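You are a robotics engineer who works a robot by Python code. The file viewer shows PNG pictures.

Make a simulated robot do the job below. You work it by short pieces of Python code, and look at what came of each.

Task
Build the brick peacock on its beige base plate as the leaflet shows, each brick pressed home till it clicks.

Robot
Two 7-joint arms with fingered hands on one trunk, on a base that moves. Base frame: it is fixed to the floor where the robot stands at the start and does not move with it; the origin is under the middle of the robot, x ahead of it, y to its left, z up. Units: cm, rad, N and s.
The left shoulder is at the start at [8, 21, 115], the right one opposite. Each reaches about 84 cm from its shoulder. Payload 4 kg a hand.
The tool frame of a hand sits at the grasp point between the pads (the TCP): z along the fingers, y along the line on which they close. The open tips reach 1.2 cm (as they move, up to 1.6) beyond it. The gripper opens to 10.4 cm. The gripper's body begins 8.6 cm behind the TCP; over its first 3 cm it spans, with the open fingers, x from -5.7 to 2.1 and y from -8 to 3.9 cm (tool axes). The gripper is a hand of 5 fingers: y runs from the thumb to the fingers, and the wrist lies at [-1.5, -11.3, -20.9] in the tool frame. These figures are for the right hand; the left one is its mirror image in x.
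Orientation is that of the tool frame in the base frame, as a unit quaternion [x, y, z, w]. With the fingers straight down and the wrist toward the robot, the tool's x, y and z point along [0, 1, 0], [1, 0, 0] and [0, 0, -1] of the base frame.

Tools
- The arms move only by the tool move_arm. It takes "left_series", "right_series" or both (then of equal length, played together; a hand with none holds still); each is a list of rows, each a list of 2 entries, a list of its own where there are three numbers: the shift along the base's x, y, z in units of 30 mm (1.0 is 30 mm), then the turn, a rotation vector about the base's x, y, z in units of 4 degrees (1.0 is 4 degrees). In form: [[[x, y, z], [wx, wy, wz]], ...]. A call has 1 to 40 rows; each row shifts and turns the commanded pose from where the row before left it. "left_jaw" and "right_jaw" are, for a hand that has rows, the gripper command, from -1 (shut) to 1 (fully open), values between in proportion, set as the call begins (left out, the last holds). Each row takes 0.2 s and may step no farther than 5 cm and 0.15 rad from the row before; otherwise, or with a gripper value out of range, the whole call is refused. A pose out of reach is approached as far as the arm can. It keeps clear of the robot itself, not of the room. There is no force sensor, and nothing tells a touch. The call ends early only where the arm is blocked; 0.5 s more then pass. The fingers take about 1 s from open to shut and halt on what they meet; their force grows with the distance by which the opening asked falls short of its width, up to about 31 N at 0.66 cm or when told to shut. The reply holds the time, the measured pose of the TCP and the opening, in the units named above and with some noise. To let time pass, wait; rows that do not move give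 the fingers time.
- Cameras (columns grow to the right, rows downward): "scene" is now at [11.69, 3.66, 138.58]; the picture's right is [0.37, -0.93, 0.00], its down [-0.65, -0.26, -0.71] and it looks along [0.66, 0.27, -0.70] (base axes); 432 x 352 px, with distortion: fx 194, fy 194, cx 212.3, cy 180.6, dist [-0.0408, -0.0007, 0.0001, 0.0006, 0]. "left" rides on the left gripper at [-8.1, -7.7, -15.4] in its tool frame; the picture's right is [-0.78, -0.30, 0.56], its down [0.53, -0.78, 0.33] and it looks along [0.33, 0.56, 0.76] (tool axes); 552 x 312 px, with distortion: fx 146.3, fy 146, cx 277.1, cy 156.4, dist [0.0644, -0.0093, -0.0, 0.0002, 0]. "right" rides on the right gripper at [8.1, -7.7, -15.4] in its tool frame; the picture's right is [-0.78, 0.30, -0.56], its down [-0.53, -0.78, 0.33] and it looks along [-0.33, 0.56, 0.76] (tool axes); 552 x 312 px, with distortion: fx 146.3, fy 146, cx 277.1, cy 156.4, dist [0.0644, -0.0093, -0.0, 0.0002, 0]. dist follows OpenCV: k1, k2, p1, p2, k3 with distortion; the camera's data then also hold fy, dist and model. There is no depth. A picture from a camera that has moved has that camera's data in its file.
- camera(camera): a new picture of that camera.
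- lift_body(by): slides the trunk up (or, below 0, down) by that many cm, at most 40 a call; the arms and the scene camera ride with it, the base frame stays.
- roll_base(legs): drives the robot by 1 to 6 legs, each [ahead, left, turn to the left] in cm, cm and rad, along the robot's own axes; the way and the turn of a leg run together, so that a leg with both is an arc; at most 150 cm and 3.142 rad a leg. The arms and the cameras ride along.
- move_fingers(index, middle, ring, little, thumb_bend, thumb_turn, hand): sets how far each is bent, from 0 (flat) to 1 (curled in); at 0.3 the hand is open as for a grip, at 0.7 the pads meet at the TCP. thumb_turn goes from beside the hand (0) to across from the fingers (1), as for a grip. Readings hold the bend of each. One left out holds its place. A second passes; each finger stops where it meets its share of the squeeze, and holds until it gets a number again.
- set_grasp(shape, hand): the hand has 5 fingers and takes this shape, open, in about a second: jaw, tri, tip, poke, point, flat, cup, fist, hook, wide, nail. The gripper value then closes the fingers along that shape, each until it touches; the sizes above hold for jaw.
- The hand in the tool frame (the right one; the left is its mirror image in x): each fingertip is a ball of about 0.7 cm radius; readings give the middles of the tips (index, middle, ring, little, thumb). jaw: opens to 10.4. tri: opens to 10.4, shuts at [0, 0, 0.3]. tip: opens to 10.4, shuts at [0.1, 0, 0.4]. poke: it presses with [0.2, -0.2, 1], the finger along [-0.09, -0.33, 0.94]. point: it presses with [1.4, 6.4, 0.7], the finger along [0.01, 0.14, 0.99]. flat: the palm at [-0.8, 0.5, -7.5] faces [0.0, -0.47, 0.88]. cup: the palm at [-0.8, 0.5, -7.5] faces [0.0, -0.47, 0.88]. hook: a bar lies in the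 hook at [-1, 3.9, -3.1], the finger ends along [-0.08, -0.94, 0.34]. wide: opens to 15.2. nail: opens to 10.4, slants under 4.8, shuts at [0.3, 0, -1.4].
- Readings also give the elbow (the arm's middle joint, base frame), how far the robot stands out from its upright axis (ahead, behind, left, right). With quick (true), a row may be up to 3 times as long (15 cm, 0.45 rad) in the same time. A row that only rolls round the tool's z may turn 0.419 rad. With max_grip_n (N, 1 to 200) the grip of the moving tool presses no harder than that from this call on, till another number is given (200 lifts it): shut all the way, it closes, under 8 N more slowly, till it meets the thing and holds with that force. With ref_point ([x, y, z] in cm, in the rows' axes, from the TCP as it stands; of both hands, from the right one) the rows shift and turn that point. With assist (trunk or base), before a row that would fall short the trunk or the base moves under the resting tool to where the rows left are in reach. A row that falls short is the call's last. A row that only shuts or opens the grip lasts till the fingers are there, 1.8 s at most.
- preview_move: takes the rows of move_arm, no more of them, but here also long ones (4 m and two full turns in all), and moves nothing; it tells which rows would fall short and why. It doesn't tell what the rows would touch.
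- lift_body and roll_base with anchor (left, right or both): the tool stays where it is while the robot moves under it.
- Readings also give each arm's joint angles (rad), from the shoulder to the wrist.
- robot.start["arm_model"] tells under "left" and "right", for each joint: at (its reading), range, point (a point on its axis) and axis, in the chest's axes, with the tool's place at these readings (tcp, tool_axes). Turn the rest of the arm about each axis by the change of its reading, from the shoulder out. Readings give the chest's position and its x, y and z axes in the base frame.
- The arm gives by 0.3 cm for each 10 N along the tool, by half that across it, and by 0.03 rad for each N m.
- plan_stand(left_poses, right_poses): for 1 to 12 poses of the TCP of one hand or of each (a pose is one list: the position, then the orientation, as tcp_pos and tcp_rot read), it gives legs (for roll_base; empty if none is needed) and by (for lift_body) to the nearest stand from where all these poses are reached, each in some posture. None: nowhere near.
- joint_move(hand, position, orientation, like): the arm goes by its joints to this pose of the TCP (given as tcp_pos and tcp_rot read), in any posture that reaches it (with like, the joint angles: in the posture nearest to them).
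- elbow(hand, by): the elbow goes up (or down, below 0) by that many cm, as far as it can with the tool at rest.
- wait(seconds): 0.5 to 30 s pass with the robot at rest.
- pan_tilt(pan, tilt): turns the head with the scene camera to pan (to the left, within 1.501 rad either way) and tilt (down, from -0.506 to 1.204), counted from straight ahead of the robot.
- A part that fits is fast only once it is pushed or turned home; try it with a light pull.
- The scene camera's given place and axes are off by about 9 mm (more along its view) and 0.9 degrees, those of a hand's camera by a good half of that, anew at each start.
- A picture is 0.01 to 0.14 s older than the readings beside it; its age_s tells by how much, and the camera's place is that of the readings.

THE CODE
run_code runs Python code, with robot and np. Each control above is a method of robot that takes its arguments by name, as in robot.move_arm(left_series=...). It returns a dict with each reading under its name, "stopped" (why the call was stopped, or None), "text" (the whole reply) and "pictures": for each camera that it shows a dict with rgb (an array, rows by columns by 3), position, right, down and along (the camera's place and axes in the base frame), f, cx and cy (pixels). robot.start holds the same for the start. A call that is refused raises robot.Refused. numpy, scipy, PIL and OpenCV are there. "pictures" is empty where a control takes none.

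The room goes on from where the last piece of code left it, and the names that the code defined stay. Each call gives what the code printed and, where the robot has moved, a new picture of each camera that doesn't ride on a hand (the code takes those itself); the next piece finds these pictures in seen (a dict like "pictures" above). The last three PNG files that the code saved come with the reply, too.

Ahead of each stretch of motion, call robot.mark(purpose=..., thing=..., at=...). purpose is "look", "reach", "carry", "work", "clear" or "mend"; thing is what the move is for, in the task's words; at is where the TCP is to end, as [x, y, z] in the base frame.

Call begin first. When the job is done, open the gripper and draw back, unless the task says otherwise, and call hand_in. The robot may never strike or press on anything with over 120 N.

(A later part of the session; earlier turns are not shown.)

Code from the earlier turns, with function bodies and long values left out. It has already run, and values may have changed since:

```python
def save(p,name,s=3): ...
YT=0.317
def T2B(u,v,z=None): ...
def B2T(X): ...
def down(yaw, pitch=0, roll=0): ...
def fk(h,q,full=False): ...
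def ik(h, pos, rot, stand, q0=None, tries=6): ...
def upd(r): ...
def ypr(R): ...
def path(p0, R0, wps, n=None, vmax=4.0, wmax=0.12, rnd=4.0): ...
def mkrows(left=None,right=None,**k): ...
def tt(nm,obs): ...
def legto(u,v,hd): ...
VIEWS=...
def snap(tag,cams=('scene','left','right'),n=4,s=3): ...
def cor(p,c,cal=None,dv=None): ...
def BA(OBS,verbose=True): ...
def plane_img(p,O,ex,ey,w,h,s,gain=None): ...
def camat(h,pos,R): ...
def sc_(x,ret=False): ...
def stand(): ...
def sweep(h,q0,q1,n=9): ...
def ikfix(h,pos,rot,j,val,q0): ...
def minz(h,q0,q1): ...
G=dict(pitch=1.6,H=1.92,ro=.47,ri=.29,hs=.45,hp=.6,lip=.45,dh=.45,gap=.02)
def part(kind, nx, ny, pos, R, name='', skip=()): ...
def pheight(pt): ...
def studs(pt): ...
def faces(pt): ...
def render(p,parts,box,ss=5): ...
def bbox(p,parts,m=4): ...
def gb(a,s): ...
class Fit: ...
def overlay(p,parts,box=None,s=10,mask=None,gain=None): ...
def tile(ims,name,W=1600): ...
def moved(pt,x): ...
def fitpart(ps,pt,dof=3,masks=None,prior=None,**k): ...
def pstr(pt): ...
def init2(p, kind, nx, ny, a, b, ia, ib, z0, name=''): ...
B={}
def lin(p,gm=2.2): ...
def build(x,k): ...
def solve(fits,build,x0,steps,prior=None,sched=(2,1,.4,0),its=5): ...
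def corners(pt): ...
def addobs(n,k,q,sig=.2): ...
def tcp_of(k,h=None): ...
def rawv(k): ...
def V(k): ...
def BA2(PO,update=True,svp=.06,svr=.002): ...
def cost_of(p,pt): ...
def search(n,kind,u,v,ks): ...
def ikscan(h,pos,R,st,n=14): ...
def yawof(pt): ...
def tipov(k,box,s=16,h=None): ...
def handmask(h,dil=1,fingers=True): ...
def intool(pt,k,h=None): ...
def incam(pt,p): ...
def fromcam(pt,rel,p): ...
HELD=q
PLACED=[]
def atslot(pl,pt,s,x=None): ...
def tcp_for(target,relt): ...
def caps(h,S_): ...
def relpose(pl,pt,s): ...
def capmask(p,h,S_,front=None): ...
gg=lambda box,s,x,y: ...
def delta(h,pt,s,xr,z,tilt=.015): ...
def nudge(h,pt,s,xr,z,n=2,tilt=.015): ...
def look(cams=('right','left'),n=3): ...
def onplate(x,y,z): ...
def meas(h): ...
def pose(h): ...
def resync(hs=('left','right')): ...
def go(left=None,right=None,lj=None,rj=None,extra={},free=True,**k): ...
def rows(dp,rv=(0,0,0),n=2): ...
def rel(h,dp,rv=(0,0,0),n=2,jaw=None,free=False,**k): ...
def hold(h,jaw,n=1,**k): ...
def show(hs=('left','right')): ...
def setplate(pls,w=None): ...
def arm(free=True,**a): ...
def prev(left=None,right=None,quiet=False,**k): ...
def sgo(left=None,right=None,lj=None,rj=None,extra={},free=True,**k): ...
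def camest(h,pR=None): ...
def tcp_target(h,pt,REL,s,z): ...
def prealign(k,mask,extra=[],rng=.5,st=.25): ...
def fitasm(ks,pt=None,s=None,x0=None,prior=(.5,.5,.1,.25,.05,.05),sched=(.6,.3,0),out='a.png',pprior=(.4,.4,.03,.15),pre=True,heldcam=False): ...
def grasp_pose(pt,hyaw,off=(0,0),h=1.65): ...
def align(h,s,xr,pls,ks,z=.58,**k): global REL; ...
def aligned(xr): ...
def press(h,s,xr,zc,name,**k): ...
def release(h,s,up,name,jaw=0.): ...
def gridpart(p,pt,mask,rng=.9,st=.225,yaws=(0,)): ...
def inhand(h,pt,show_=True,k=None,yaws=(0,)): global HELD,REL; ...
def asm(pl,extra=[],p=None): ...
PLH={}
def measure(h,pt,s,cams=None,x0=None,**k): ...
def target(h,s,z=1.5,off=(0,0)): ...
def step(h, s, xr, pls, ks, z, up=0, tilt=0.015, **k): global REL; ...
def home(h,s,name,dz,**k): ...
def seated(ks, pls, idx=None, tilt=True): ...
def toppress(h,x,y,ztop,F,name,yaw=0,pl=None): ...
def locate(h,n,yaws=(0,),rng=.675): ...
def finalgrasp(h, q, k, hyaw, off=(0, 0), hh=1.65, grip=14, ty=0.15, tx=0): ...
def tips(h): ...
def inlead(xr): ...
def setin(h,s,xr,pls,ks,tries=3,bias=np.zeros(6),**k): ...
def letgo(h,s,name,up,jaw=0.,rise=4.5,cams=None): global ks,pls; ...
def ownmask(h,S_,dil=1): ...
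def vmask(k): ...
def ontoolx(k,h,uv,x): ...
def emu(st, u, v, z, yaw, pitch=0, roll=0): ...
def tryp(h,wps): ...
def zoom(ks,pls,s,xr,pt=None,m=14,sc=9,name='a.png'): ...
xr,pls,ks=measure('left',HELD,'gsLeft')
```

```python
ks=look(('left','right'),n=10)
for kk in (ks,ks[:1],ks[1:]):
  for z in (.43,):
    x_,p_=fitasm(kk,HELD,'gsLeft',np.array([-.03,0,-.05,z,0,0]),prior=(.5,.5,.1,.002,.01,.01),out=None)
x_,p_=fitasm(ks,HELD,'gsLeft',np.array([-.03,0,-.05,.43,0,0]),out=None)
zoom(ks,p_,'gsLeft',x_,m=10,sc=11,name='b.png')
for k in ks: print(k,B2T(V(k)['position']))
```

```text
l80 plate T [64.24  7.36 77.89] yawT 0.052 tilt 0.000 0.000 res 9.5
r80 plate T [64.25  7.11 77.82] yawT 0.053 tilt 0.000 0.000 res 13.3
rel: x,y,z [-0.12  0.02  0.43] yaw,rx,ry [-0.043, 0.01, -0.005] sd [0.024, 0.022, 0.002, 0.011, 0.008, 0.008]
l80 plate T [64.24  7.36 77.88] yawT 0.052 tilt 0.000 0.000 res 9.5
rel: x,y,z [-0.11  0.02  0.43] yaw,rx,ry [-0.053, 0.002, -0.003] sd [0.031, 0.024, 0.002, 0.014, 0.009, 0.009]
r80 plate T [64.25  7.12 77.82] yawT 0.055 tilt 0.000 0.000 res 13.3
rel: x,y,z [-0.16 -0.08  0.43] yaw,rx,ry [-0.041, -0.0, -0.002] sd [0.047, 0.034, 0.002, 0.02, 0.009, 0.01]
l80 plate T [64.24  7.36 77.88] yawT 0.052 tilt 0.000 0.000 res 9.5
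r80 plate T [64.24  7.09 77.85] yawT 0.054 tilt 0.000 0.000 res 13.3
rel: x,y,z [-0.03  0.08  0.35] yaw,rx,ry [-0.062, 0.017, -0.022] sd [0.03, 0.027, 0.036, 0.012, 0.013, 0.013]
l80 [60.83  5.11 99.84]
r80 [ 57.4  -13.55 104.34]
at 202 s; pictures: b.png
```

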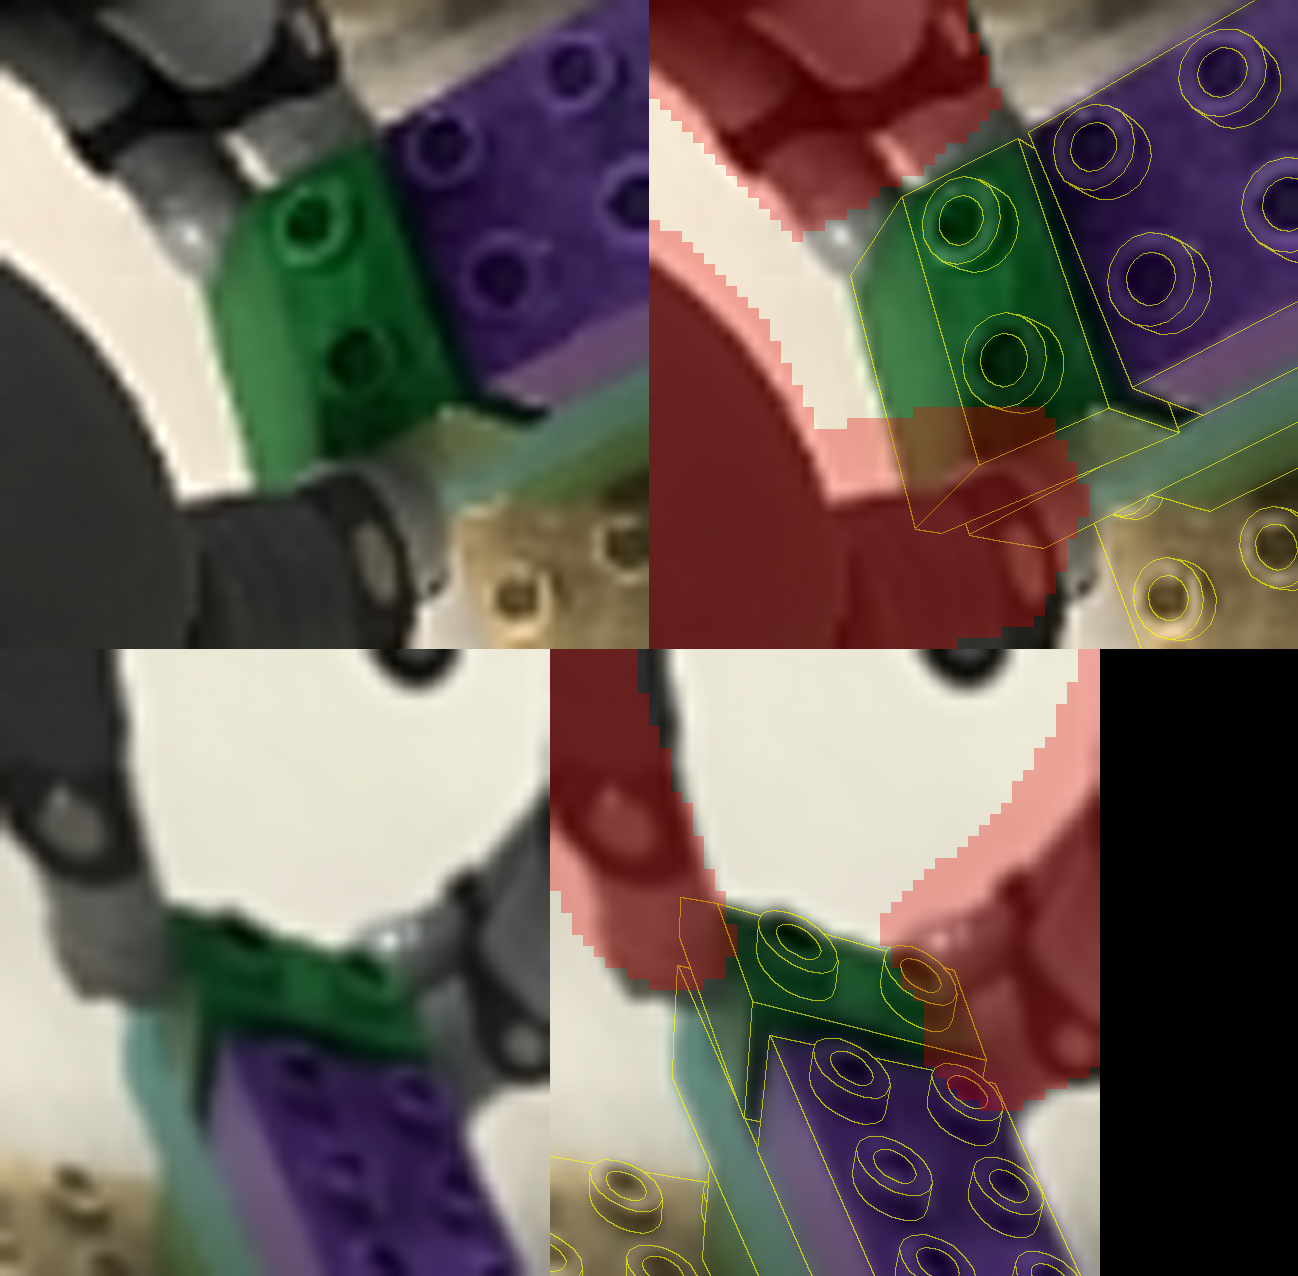

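```python
def fitz(ks,s,z,x0=None,out=None,tl=.012):
    x0=np.zeros(6) if x0 is None else np.array(x0,float); x0[3]=z; x0[4:]=0
    return fitasm(ks,HELD,s,x0,prior=(.5,.5,.1,.002,tl,tl),out=out)
xr,pls=fitz(ks,'gsLeft',.43,[-.1,0,-.05,0,0,0])
resync(('left',))
robot.mark(purpose='carry',thing='left green slope brick',at=list(pose('left')[0]))
xr0=xr.copy(); xr0[1]-=.01
xr,pls,ks=step('left','gsLeft',xr0,pls,ks,.2,up=.3,tilt=.03,out=None); print(tips('left')); show(('left',))
for z in (.43,.33): fitz(ks,'gsLeft',z)
```

```text
l80 plate T [64.24  7.36 77.89] yawT 0.052 tilt 0.000 0.000 res 9.5
r80 plate T [64.25  7.13 77.8 ] yawT 0.054 tilt 0.000 0.000 res 13.3
rel: x,y,z [-0.11  0.02  0.43] yaw,rx,ry [-0.048, 0.009, -0.01] sd [0.028, 0.023, 0.002, 0.012, 0.009, 0.01]
   left read-cmd T [-0.09 -0.22  0.11] [-0.004, 0.0, -0.0] w 2.24
l81 plate T [64.19  7.12 77.71] yawT 0.051 tilt 0.000 0.000 res 9.6
r81 plate T [64.35  7.02 77.8 ] yawT 0.051 tilt 0.000 0.000 res 13.0
rel: x,y,z [-0.02  0.11  0.31] yaw,rx,ry [0.042, 0.019, -0.017] sd [0.031, 0.031, 0.033, 0.012, 0.013, 0.014]
in-hand shift [-0.03  0.06  0.14] [-0.019, -0.03, -0.029]
[-0.96  1.6   0.38  1.05  1.63  0.19 -0.03 -2.47  0.24]
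left T [67.51 12.36 84.14] yprT [0.098, -0.002, -0.056] w 2.24 q [ 1.58  1.24 -1.86  2.15  0.7  -1.02  0.88] elbT [ 32.42  32.74 106.  ]
t 202.8 baseT [ 26.87 -16.72] 0.324 chest z 114.97
l81 plate T [64.18  7.12 77.72] yawT 0.051 tilt 0.000 0.000 res 9.6
r81 plate T [64.35  7.02 77.78] yawT 0.051 tilt 0.000 0.000 res 12.9
rel: x,y,z [-0.08  0.01  0.43] yaw,rx,ry [0.039, 0.011, -0.009] sd [0.023, 0.023, 0.002, 0.015, 0.009, 0.009]
l81 plate T [64.19  7.12 77.72] yawT 0.051 tilt 0.000 0.000 res 9.6
r81 plate T [64.34  7.01 77.8 ] yawT 0.051 tilt 0.000 0.000 res 13.0
rel: x,y,z [-0.04  0.07  0.33] yaw,rx,ry [0.04, 0.009, -0.006] sd [0.025, 0.024, 0.002, 0.012, 0.009, 0.009]
at 203 s; pictures: scene
```

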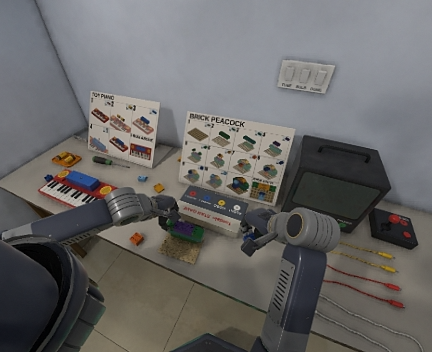

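```python
def camrel(k,pl_):
    p=V(k); return pl_['R'].inv().apply(p['position']-pl_['pos'])
import io,contextlib
def quiet(f,*a,**k):
    with contextlib.redirect_stdout(io.StringIO()): return f(*a,**k)
for t in range(72,82):
    k='l%d'%t
    if k not in VIEWS: continue
    try:
        x_,p_=quiet(fitz,[k],'gsLeft',.43)
    except Exception as e: print(k,e); continue
    q=atslot(p_[0],HELD,'gsLeft',x_); c=incam(q,V(k))
    print(k,'cam in plate',camrel(k,p_[0]),'x,y,yaw@.43',np.round(x_[:3],3).tolist(),'incam',c[0],'tips',np.array(VIEWS[k][1]['S']['left_fingertips'])[[0,1,4]].ravel())
```

```text
l72 cam in plate [-3.51 -2.06 22.08] x,y,yaw@.43 [-0.061, 0.082, 0.007] incam [ 1.38  4.38 19.13] tips [-0.87  1.84  0.44  0.95  1.78  0.36 -0.12 -2.31  0.26]
l73 cam in plate [-3.36 -2.14 22.02] x,y,yaw@.43 [0.016, 0.001, 0.015] incam [ 1.37  4.37 19.05] tips [-0.87  1.84  0.44  0.95  1.78  0.36 -0.12 -2.31  0.26]
l74 cam in plate [-3.62 -2.06 22.05] x,y,yaw@.43 [-0.137, -0.017, 0.019] incam [ 1.37  4.39 19.09] tips [-0.87  1.84  0.44  0.95  1.78  0.36 -0.12 -2.31  0.26]
l75 cam in plate [-3.62 -2.07 22.06] x,y,yaw@.43 [-0.133, -0.016, 0.017] incam [ 1.37  4.39 19.09] tips [-0.87  1.84  0.44  0.95  1.78  0.36 -0.12 -2.31  0.26]
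l76 cam in plate [-3.65 -2.09 21.94] x,y,yaw@.43 [-0.155, -0.008, 0.025] incam [ 1.33  4.39 19.  ] tips [-0.81  1.68  0.41  0.89  1.81  0.26 -0.18 -2.4   0.29]
l77 cam in plate [-3.75 -2.23 21.78] x,y,yaw@.43 [-0.146, -0.033, 0.01] incam [ 1.13  4.46 18.94] tips [-0.77  1.77  0.35  1.22  1.74  0.32  0.07 -2.28  0.32]
l78 cam in plate [-3.8  -2.23 21.69] x,y,yaw@.43 [-0.144, -0.011, 0.007] incam [ 1.08  4.48 18.89] tips [-0.73  1.54  0.38  1.15  1.54  0.33  0.07 -2.28  0.32]
l79 cam in plate [-3.53 -2.07 21.96] x,y,yaw@.43 [-0.111, 0.035, -0.053] incam [ 1.28  4.47 18.99] tips [-0.96  1.6   0.38  0.91  1.76  0.41  0.12 -2.41  0.3 ]
l80 cam in plate [-3.53 -2.08 21.96] x,y,yaw@.43 [-0.104, 0.029, -0.059] incam [ 1.29  4.46 18.99] tips [-0.96  1.6   0.38  0.91  1.76  0.41  0.12 -2.41  0.3 ]
l81 cam in plate [-3.14 -2.3  21.98] x,y,yaw@.43 [-0.082, 0.034, 0.043] incam [ 1.3   4.49 18.97] tips [-0.96  1.6   0.38  1.05  1.63  0.19 -0.03 -2.47  0.24]
at 203 s; pictures: none, as the robot has not moved
```

```python
xr0=np.array([-.085,.02,.036,.43,0,0])
d,rv=delta('left',HELD,'gsLeft',xr0,.43,.03); print(d,rv)
arm(False,left_series=rows([0,0,.35],n=2)+rows(d,rv,1)+rows([0,0,-.42],n=3))
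ks=look(('left','right'),n=6); print(tips('left')); show(('left',))
for z in (.43,.33): x_,p_=fitz(ks,'gsLeft',z)
print(camrel(ks[0],p_[0]))
```

```text
[0.11 0.   0.  ] [ 0.    0.   -0.04]
   left read-cmd T [-0.03 -0.26  0.14] [-0.004, 0.002, 0.002] w 2.26
[-0.96  1.6   0.38  1.05  1.63  0.19 -0.12 -2.56  0.28]
left T [67.67 12.29 84.1 ] yprT [0.064, -0.004, -0.056] w 2.26 q [ 1.58  1.25 -1.87  2.14  0.73 -0.99  0.83] elbT [ 32.66  32.83 106.2 ]
t 204.2 baseT [ 26.87 -16.72] 0.324 chest z 114.97
l82 plate T [64.38  6.94 77.81] yawT 0.092 tilt 0.000 0.000 res 9.7
r82 plate T [64.44  6.79 77.84] yawT 0.091 tilt 0.000 0.000 res 13.2
rel: x,y,z [-0.02 -0.07  0.43] yaw,rx,ry [0.019, 0.008, -0.008] sd [0.024, 0.026, 0.002, 0.015, 0.009, 0.009]
l82 plate T [64.38  6.94 77.81] yawT 0.092 tilt 0.000 0.000 res 9.7
r82 plate T [64.47  6.84 77.79] yawT 0.092 tilt 0.000 0.000 res 13.2
rel: x,y,z [ 0.01 -0.02  0.33] yaw,rx,ry [0.018, 0.008, -0.003] sd [0.02, 0.022, 0.002, 0.013, 0.008, 0.008]
[-3.52 -1.78 21.87]
at 204 s; pictures: scene
```

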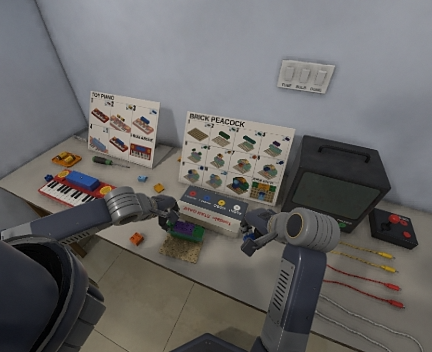

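```python
xr,pls=x_,p_; setplate(pls); REL=incam(atslot(pls[0],HELD,'gsLeft',xr),V(ks[0]))
xr,pls,ks=home('left','gsLeft','left green slope brick',1.15); print(tips('left')); print(camrel(ks[0],pls[0]))
```

```text
left read-cmd T [-0.2  -0.14  0.83] [-0.005, -0.003, 0.002] w 1.87
l83 plate T [64.3   6.98 77.78] yawT 0.092 tilt 0.000 0.000 res 9.7
r83 plate T [64.5   6.73 77.94] yawT 0.090 tilt 0.000 0.000 res 13.4
rel: x,y,z [ 0.06  0.05 -0.04] yaw,rx,ry [0.006, 0.023, -0.012] sd [0.036, 0.031, 0.035, 0.013, 0.012, 0.016]
in-hand shift [-0.05 -0.05 -0.01] [0.004, -0.011, 0.018]
[-0.96  1.6   0.38  0.6   1.63  0.24 -0.2  -2.39  0.25]
[-3.59 -1.69 21.43]
at 205 s; pictures: scene, a.png
```

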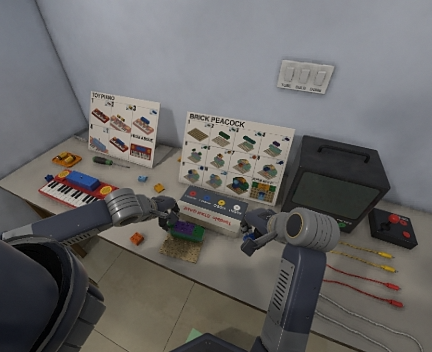

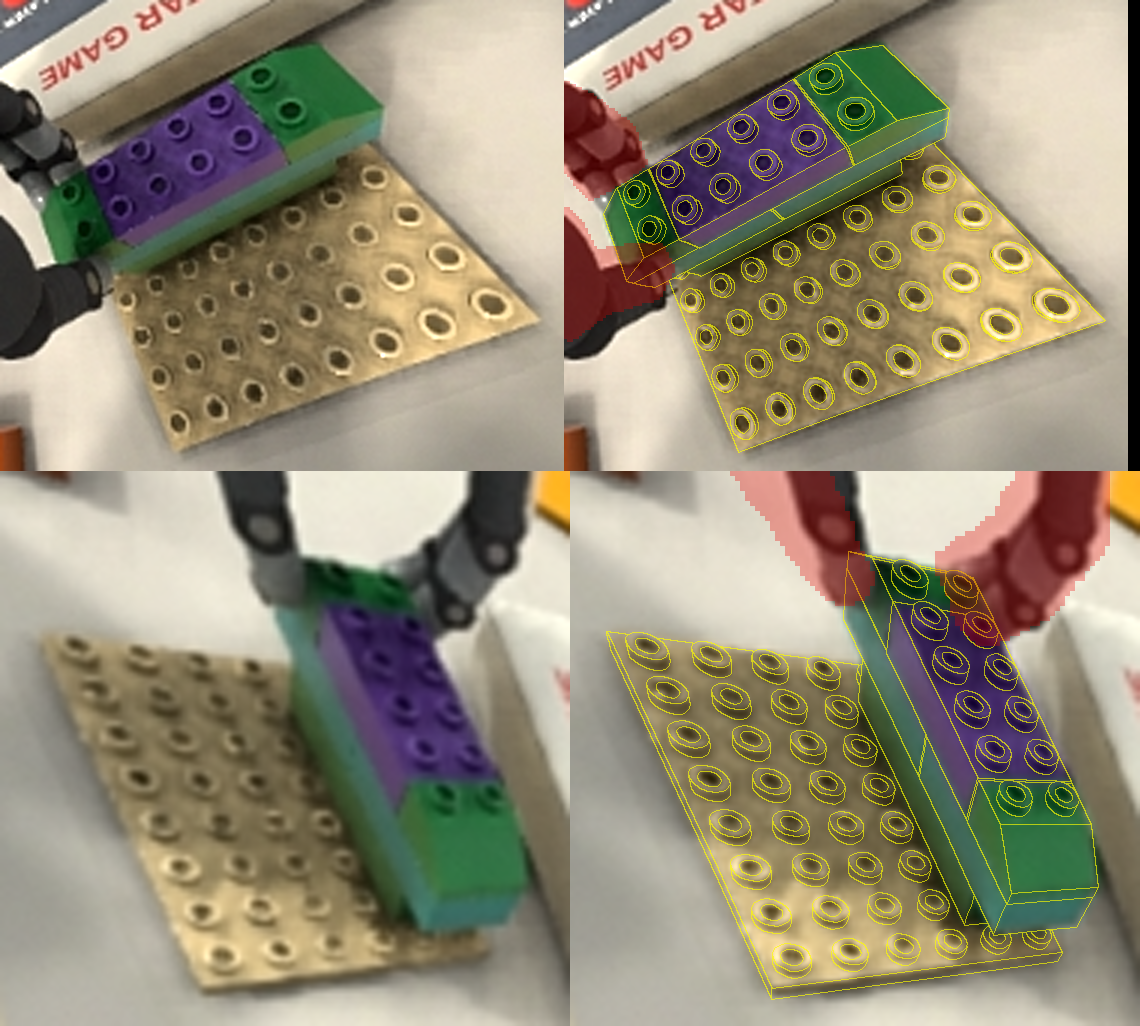

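```python
x=letgo('left','gsLeft','left green slope brick',.55,jaw=0.)
show(); print(pstr(B['plate'])); print(PLH)
save(V(ks[0]),'b.png',2)
```

```text
left read-cmd T [-0.2  -0.15  0.33] [-0.003, 0.001, 0.002] w 1.87
   left read-cmd T [-0.25 -0.2  -0.06] [-0.004, 0.005, 0.002] w 5.23
   left read-cmd T [-0.2  -0.15 -0.16] [-0.004, 0.005, 0.002] w 5.23
l84 plate T [64.33  6.95 77.87] yawT 0.087 tilt 0.000 0.000 res 10.1
r84 plate T [64.4   6.68 77.81] yawT 0.087 tilt 0.000 0.000 res 13.7
res [10.0, 13.5]
   gsLeft [-0.008, 0.008, -0.001] sd [0.024, 0.008, 0.007]
left T [67.5 12.4 87.7] yprT [0.064, -0.006, -0.055] w 5.23 q [ 1.57  1.34 -1.76  2.19  0.86 -1.05  0.83] elbT [ 32.83  33.7  108.6 ]
right T [ 68.83 -13.99  88.3 ] yprT [0.753, 0.003, 0.005] w 2.7 q [-1.24  0.6   0.92  1.94 -0.18 -1.71 -0.56] elbT [ 38.66 -22.09  89.76]
t 208.6 baseT [ 26.87 -16.72] 0.324 chest z 114.96
plate T [64.36  6.82 77.89] yawT 0.087 tilt 0.000 0.000
{'right': array([ 0.07, -0.11, -0.08]), 'left': array([-0.07,  0.11, -0.02])}
at 209 s; pictures: scene, a.png, b.png
```

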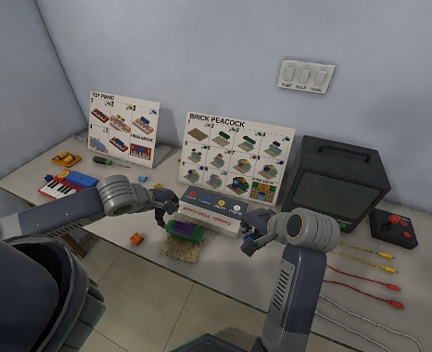

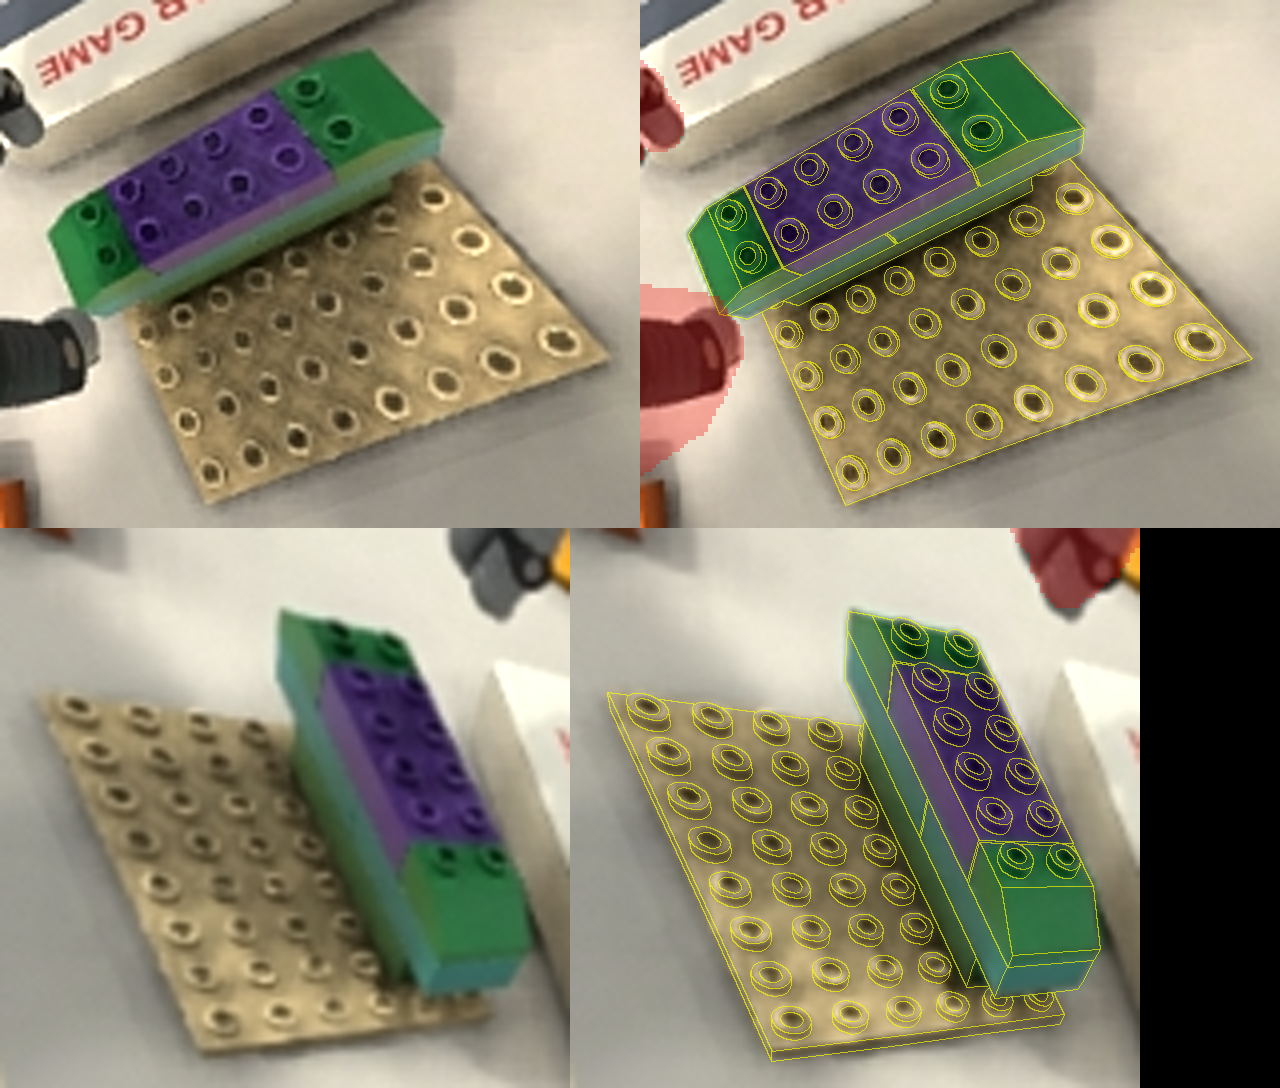

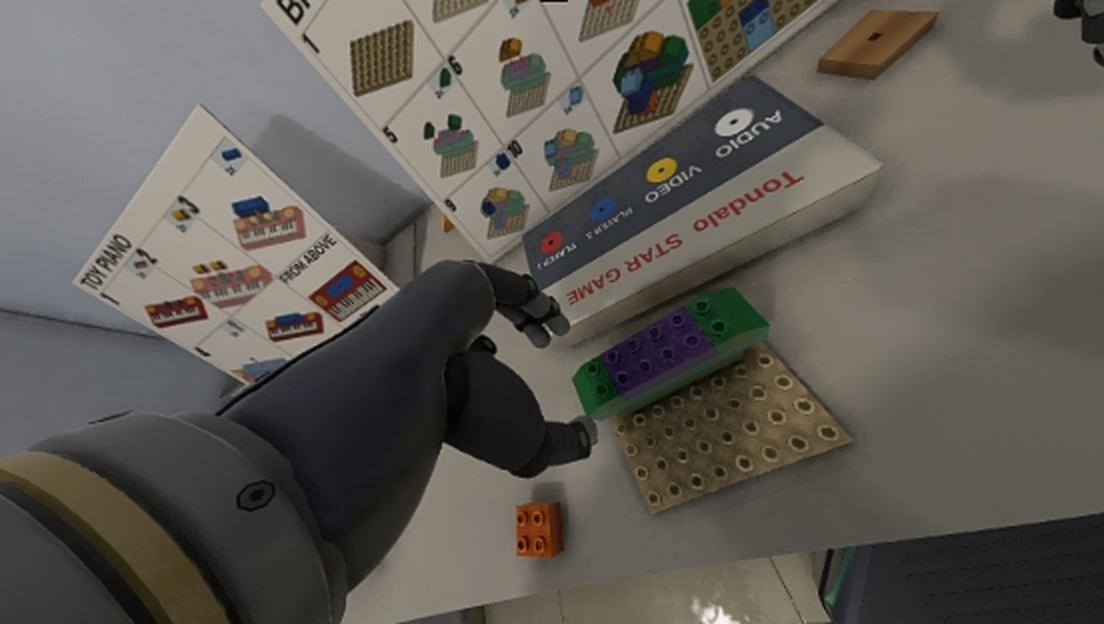

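```python
resync(('left',))
pg,Rg=grasp_pose(B['yel1'],-np.pi/2,(.4,0),1.42); p0,R0=pose('left')
robot.mark(purpose='reach',thing='yellow slope brick',at=list(pg))
mid=np.r_[(.35*p0+.65*pg)[:2],86.5]
sgo(left=[(mid,Rg),(pg+[0,0,3.],Rg)],lj=0.)
q,k=locate('left','yel1',(0,.15,-.15)); show(('left',)); save(V(k),'b.png',2)
```

```text
left read-cmd T [ 0.27  0.09 -0.  ] [0.003, -0.001, -0.005] w 5.23
l85 yel1 T [83.27 28.13 77.89] yawT 1.187 tilt 0.000 0.000 -> yel1 T [83.33 28.16 77.93] yawT 1.183 tilt 0.000 0.000
left T [83.88 28.51 82.31] yprT [-0.389, -0.0, 0.003] w 5.23 q [ 1.18  1.29 -1.56  1.03  1.72 -0.9  -0.69] elbT [ 43.76  31.53 106.78]
t 210.7 baseT [ 26.87 -16.72] 0.324 chest z 114.97
at 211 s; pictures: scene, c.png, b.png
```

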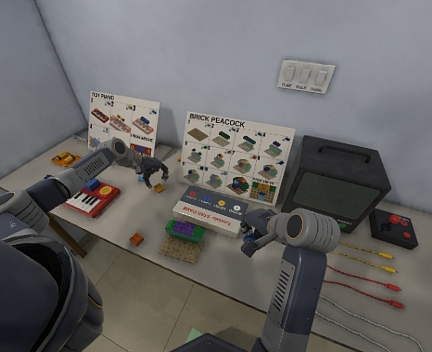

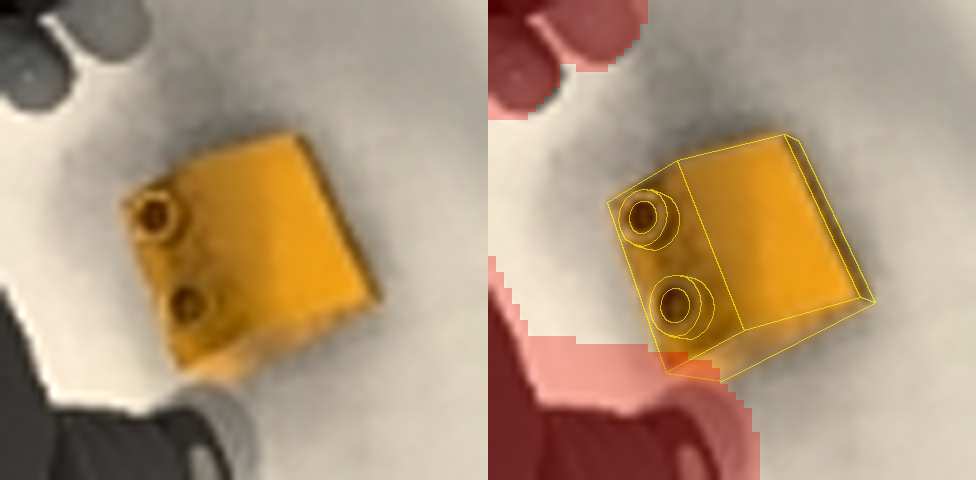

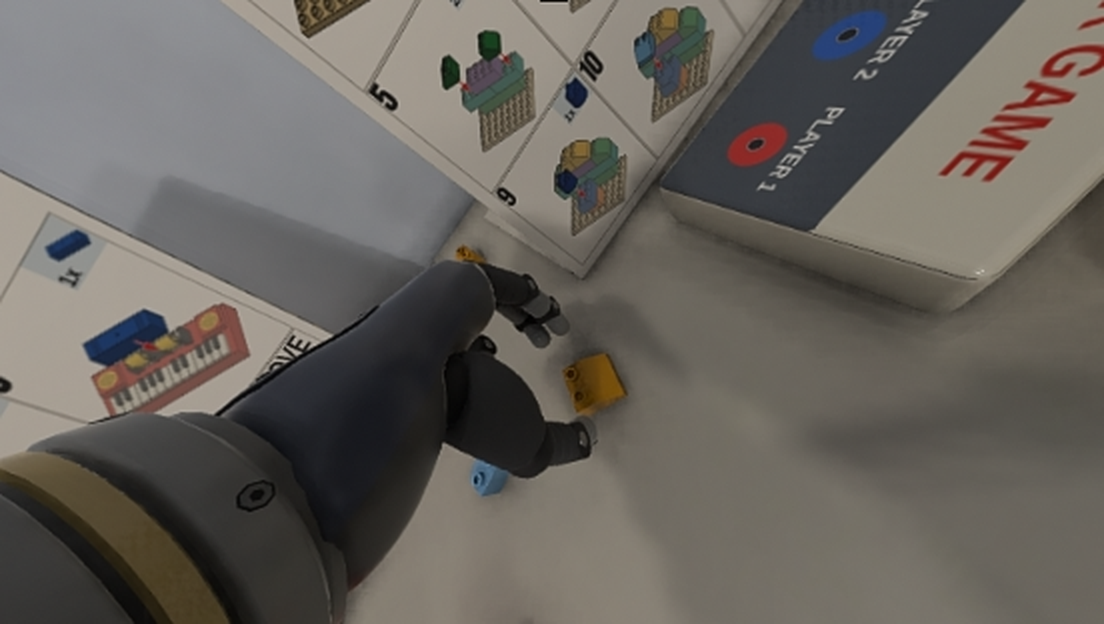

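```python
B['yel1']=q
finalgrasp('left',q,k,-np.pi/2,(.35,0),1.45)
inhand('left',q); show(('left',))
```

```text
left read-cmd T [-0.02 -0.   -0.13] [0.004, -0.0, 0.002] w 5.23
   left read-cmd T [ 0.01 -0.01 -0.08] [0.003, -0.003, 0.002] w 2.51
   left read-cmd T [ 0.01 -0.01 -0.08] [0.003, -0.003, 0.002] w 2.51
l86 yel1 T [83.06 28.24 77.87] yawT 1.186 tilt 0.008 -0.002 in tool [-0.29 -0.36  1.45] tips [-0.84  1.77  0.38  0.96  1.77  0.46 -0.04 -2.34  0.32]
left T [83.49 28.37 79.32] yprT [-0.386, 0.001, 0.004] w 2.51 q [ 1.18  1.25 -1.59  1.02  1.72 -0.85 -0.72] elbT [ 43.97  31.41 105.63]
t 214.3 baseT [ 26.87 -16.72] 0.324 chest z 114.97
at 214 s; pictures: scene, b.png
```

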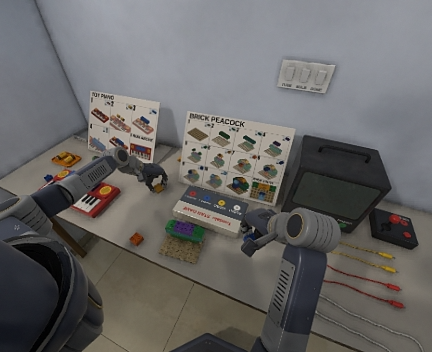

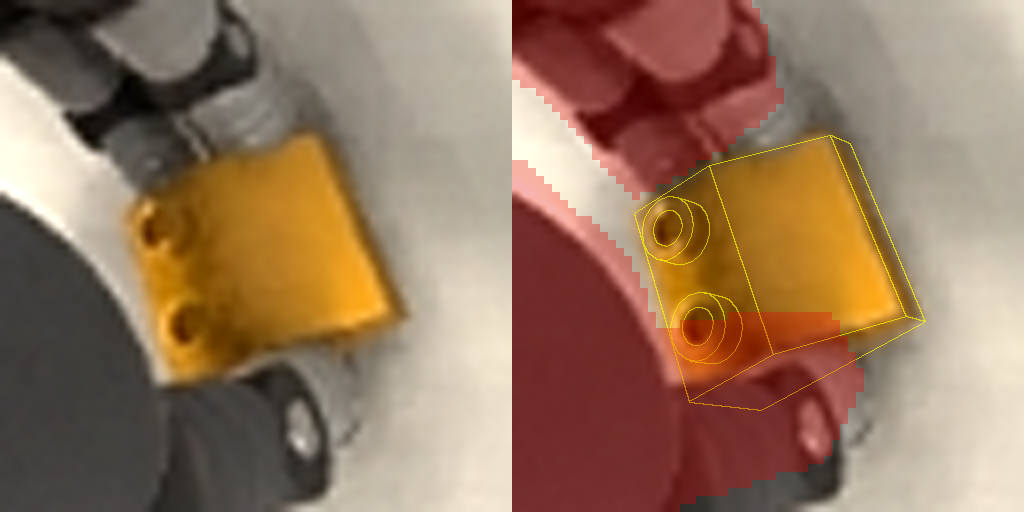

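```python
ph,Rh=target('left','yelRight',1.3); p0,R0=pose('left'); print(B2T(ph),ypr(Rh)[0]-YT)
robot.mark(purpose='carry',thing='yellow slope brick',at=list(ph-[0,0,1.3]))
w1=p0+T2B(-1.5,-1,7); w2=ph+[0,0,2.5]
sgo(left=[(w1,R0),(w2,Rh),(ph,Rh)],rnd=1.5)
xr,pls,ks=measure('left',HELD,'yelRight'); show(('left',)); print(camrel(ks[0],pls[0]))
```

```text
[68.03  5.86 86.98] 0.08498330983307317
   left read-cmd T [-0.12  0.05 -0.08] [-0.0, -0.003, -0.001] w 2.51
l87 plate T [64.43  7.02 77.79] yawT 0.087 tilt 0.000 0.000 res 9.3
r87 plate T [64.41  6.64 77.87] yawT 0.090 tilt 0.000 0.000 res 11.4
rel: x,y,z [-0.08  0.09  1.06] yaw,rx,ry [-0.003, -0.015, 0.007] sd [0.025, 0.026, 0.031, 0.012, 0.016, 0.014]
in-hand shift [-0.01  0.09  0.29] [-0.006, 0.008, 0.004]
left T [67.9   5.91 86.9 ] yprT [0.084, 0.003, -0.001] w 2.51 q [ 1.25  1.36 -1.82  2.24  0.65 -1.25  1.23] elbT [ 42.4   33.22 109.04]
t 217.0 baseT [ 26.87 -16.72] 0.324 chest z 114.7
[-3.72 -9.3  24.25]
at 217 s; pictures: scene, a.png
```

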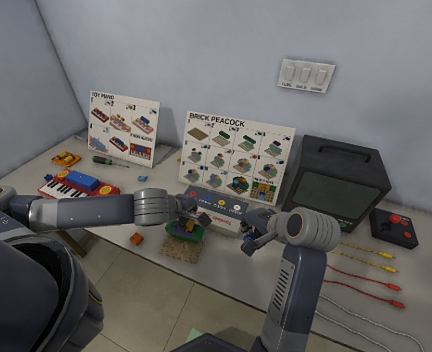

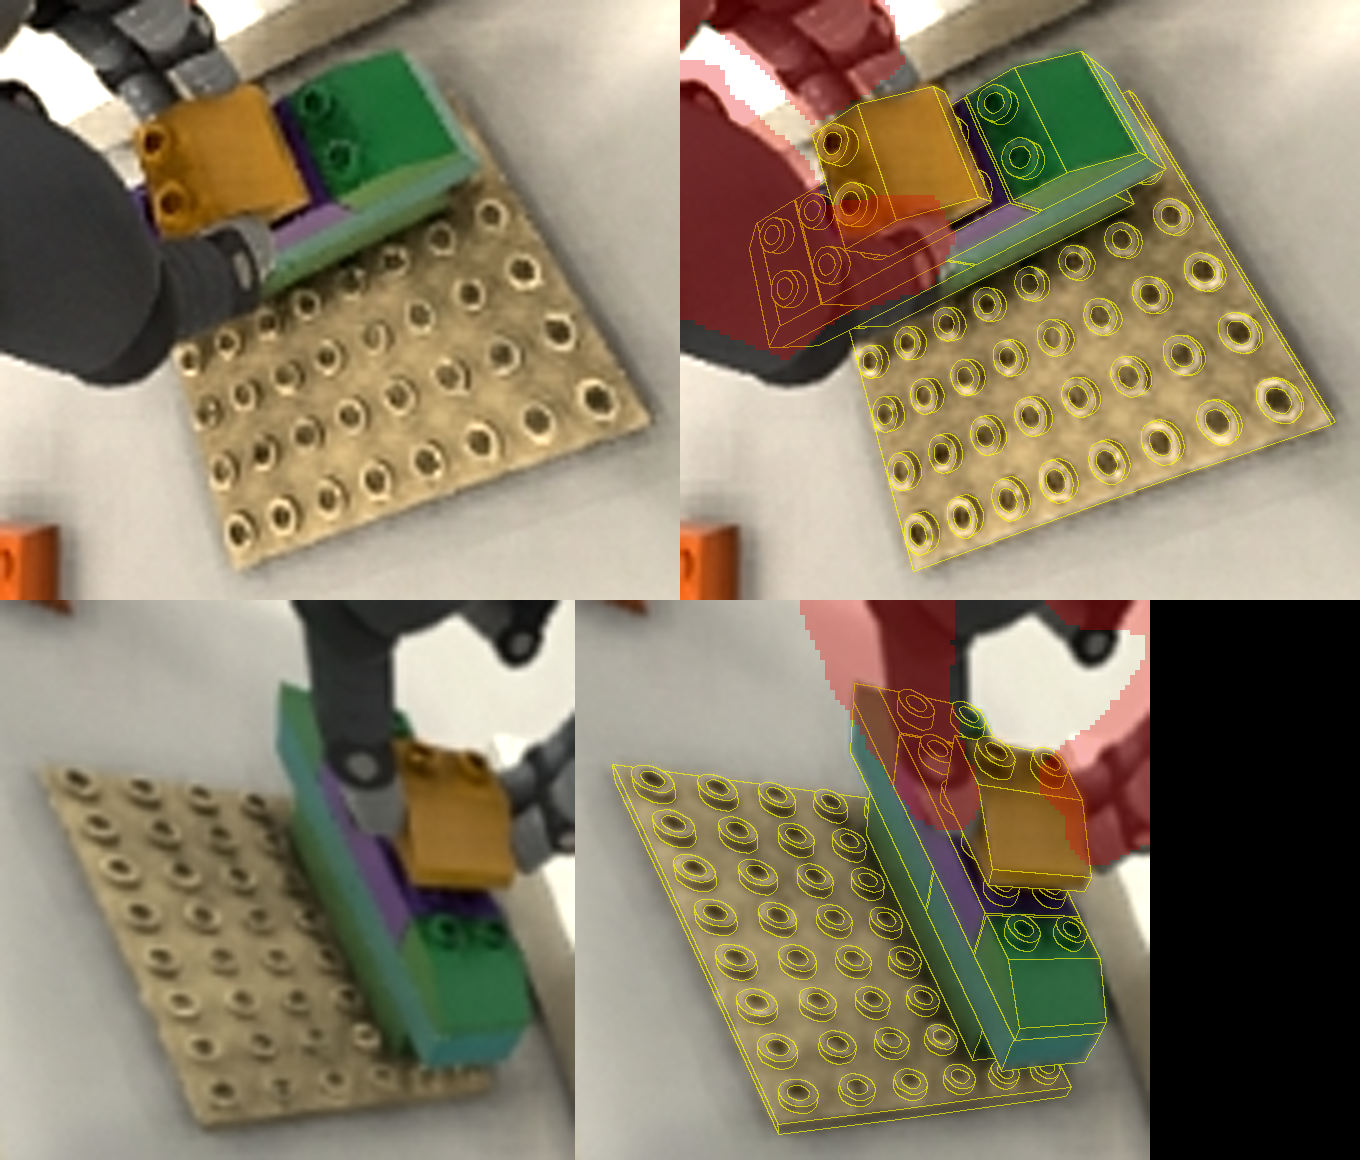

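```python
xr,pls=fitz(ks,'yelRight',1.15,xr)
def step2(h,s,xr,pls,ks,z,up=0,tilt=.03,n=5):
    global REL
    REL=incam(atslot(pls[0],HELD,s,xr),V(ks[0])); d,rv=delta(h,HELD,s,xr,z,tilt); dz=d[2]; d[2]=0
    R_=(rows([0,0,up],n=2) if up else [])+rows(d+[0,0,(dz-up)*.15],rv,1)+rows([0,0,(dz-up)*.85],n=2)
    arm(False,**{h+'_series':R_}); return track(h,s,n)
def track(h,s,n=5,out=None):
    # height from the rigid in-hand pose, then sideways place with that height fixed
    ks=look((h,'left' if h=='right' else 'right'),n=n)
    x0=relpose(B['plate'],fromcam(HELD,REL,V(ks[0])),s)
    xf,pls=quiet(fitasm,ks,HELD,s,x0,heldcam=True,out=out)
    xh=relpose(pls[0],fromcam(HELD,REL,V(ks[0])),s)
    setplate(pls)
    for k_,q in zip(ks,pls): PLH[VIEWS[k_][0]]=q['pos']-B['plate']['pos']
    xz,pz=quiet(fitz,ks,s,xh[3],xf)
    f=lambda x:np.round(x[[0,1,3,2,4,5]],3).tolist()
    print(ks,pstr(pls[0]),'cam',camrel(ks[0],pz[0]),'\n free ',f(xf),'\n rigid',f(xh),'\n fixz ',f(xz),'\n tips',tips(h))
    return xz,pz,ks
xr,pls,ks=step2('left','yelRight',xr,pls,ks,.62)
```

```text
l87 plate T [64.43  7.02 77.8 ] yawT 0.087 tilt 0.000 0.000 res 9.4
r87 plate T [64.4   6.62 77.88] yawT 0.089 tilt 0.000 0.000 res 11.3
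rel: x,y,z [-0.1   0.05  1.15] yaw,rx,ry [0.003, -0.002, -0.001] sd [0.02, 0.017, 0.002, 0.01, 0.01, 0.009]
   left read-cmd T [ 0.07  0.01 -0.04] [0.0, 0.001, 0.0] w 2.46
['l88', 'r88'] plate T [64.36  6.95 77.77] yawT 0.086 tilt 0.000 0.000 cam [-3.45 -9.36 23.69] 
 free  [0.157, 0.059, 0.533, -0.026, -0.007, 0.018] 
 rigid [0.152, -0.01, 0.578, 0.002, -0.001, 0.0] 
 fixz  [0.156, 0.033, 0.578, -0.033, -0.004, 0.005] 
 tips [-0.84  1.77  0.38  0.96  1.77  0.46  0.1  -2.32  0.25]
at 218 s; pictures: scene
```

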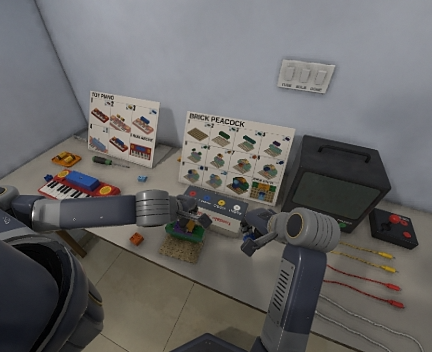

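```python
x1=xr.copy(); x1[0]=.13; x1[1]=.025; x1[2]=-.028
REL=incam(atslot(pls[0],HELD,'yelRight',xr),V(ks[0]))
d,rv=delta('left',HELD,'yelRight',x1,.52,.03); print(d,rv)
arm(False,left_series=rows(d,rv,2))
xr,pls,ks=track('left','yelRight')
```

```text
[-0.12 -0.07 -0.06] [0.   0.   0.03]
   left read-cmd T [0.17 0.04 0.01] [0.002, -0.005, -0.002] w 2.46
['l89', 'r89'] plate T [64.37  6.95 77.87] yawT 0.088 tilt 0.000 0.000 cam [-3.38 -9.54 23.62] 
 free  [0.135, 0.056, 0.495, -0.003, -0.019, 0.021] 
 rigid [0.139, 0.026, 0.557, -0.009, -0.004, -0.002] 
 fixz  [0.136, 0.035, 0.557, -0.009, -0.006, 0.003] 
 tips [-0.84  1.77  0.38  0.96  1.77  0.46  0.1  -2.32  0.25]
at 219 s; pictures: scene
```

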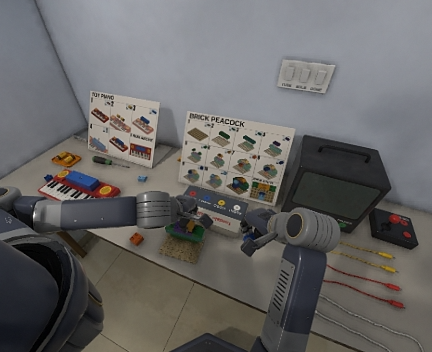

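```python
d,rv=delta('left',HELD,'yelRight',xr*[.9,.7,0,1,0,0],.49,.03); print(d,rv)
arm(False,left_series=rows(d,rv,2))
xr,pls,ks=track('left','yelRight')
```

```text
[-0.1  -0.07 -0.07] [0. 0. 0.]
   left read-cmd T [0.2  0.02 0.12] [0.002, -0.005, -0.003] w 2.38
['l90', 'r90'] plate T [64.38  7.01 77.9 ] yawT 0.087 tilt 0.000 0.000 cam [-3.57 -9.56 23.53] 
 free  [-0.008, 0.074, 0.299, 0.002, 0.002, -0.003] 
 rigid [-0.048, 0.005, 0.468, -0.01, -0.004, -0.001] 
 fixz  [-0.082, -0.041, 0.468, 0.005, -0.001, -0.001] 
 tips [-0.84  1.77  0.38  0.96  1.77  0.46  0.1  -2.32  0.25]
at 219 s; pictures: scene
```

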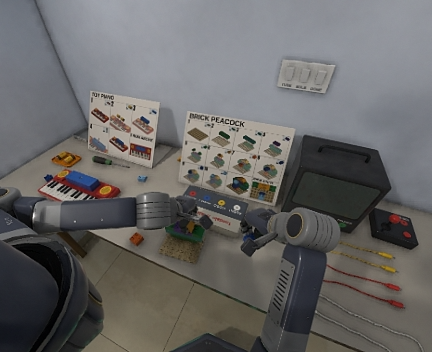

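```python
arm(False,left_series=rows(B['plate']['R'].apply([.02,0,-.3]),n=2))
xr,pls,ks=track('left','yelRight',out='a.png')
for z in (.43,.33): fitz(ks,'yelRight',z)
```

```text
left read-cmd T [-0.01 -0.23 -0.03] [0.001, -0.006, -0.001] w 2.36
['l91', 'r91'] plate T [64.32  6.92 77.73] yawT 0.089 tilt 0.000 0.000 cam [-3.57 -9.59 23.42] 
 free  [-0.014, -0.026, 0.272, 0.014, -0.019, 0.009] 
 rigid [-0.027, -0.034, 0.35, -0.01, -0.005, -0.002] 
 fixz  [-0.041, -0.056, 0.35, 0.005, -0.0, -0.001] 
 tips [-0.84  1.77  0.38  0.96  1.77  0.46  0.1  -2.32  0.25]
l91 plate T [64.32  6.92 77.73] yawT 0.089 tilt 0.000 0.000 res 9.3
r91 plate T [64.41  6.67 77.84] yawT 0.089 tilt 0.000 0.000 res 11.3
rel: x,y,z [-0.08 -0.11  0.43] yaw,rx,ry [0.021, -0.003, 0.005] sd [0.02, 0.019, 0.002, 0.011, 0.01, 0.009]
l91 plate T [64.32  6.92 77.73] yawT 0.089 tilt 0.000 0.000 res 9.3
r91 plate T [64.4   6.65 77.86] yawT 0.088 tilt 0.000 0.000 res 11.4
rel: x,y,z [-0.04 -0.05  0.33] yaw,rx,ry [0.014, -0.005, 0.005] sd [0.021, 0.018, 0.002, 0.011, 0.01, 0.009]
at 220 s; pictures: scene, a.png
```

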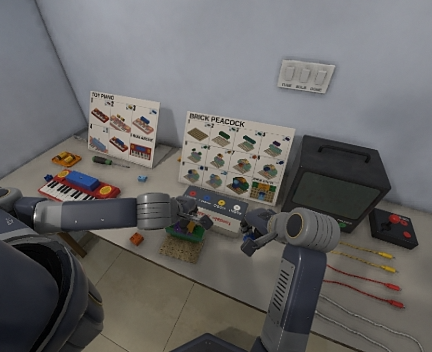

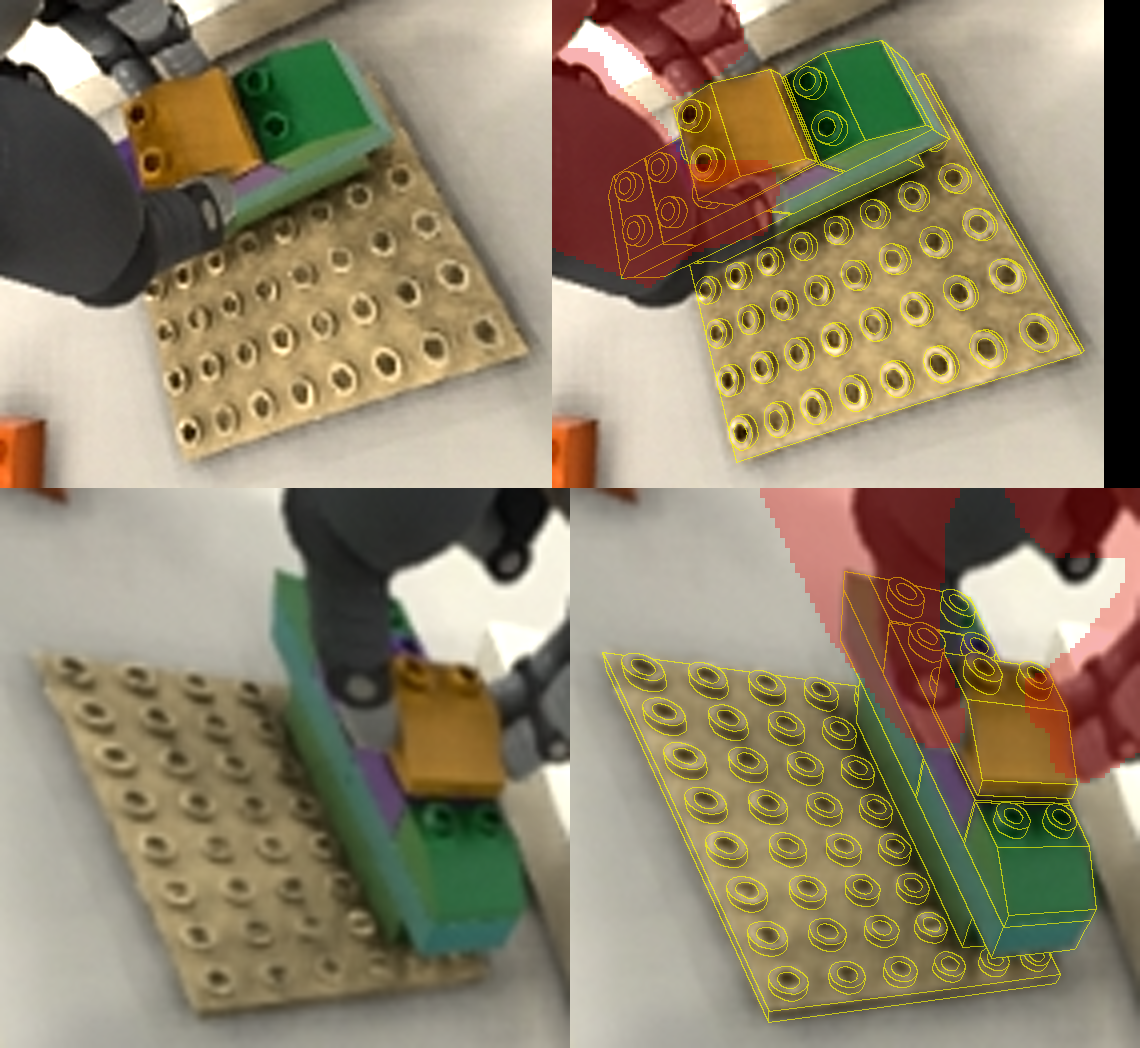

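```python
xr,pls,ks=home('left','yelRight','yellow slope brick',1.15); print(tips('left')); print(camrel(ks[0],pls[0]))
```

```text
left read-cmd T [ 0.14 -0.39  1.17] [0.004, -0.014, -0.003] w 2.08
l92 plate T [64.35  6.88 77.85] yawT 0.089 tilt 0.000 0.000 res 9.3
r92 plate T [64.42  6.83 77.88] yawT 0.089 tilt 0.000 0.000 res 11.0
rel: x,y,z [ 0.02 -0.02  0.25] yaw,rx,ry [0.001, -0.012, 0.013] sd [0.03, 0.031, 0.036, 0.015, 0.018, 0.016]
in-hand shift [-0.2   0.06  0.04] [-0.023, 0.015, -0.007]
[-0.69  1.68  0.37  1.16  1.78  0.38  0.21 -2.09  0.29]
[-3.69 -9.78 23.18]
at 221 s; pictures: scene, a.png
```

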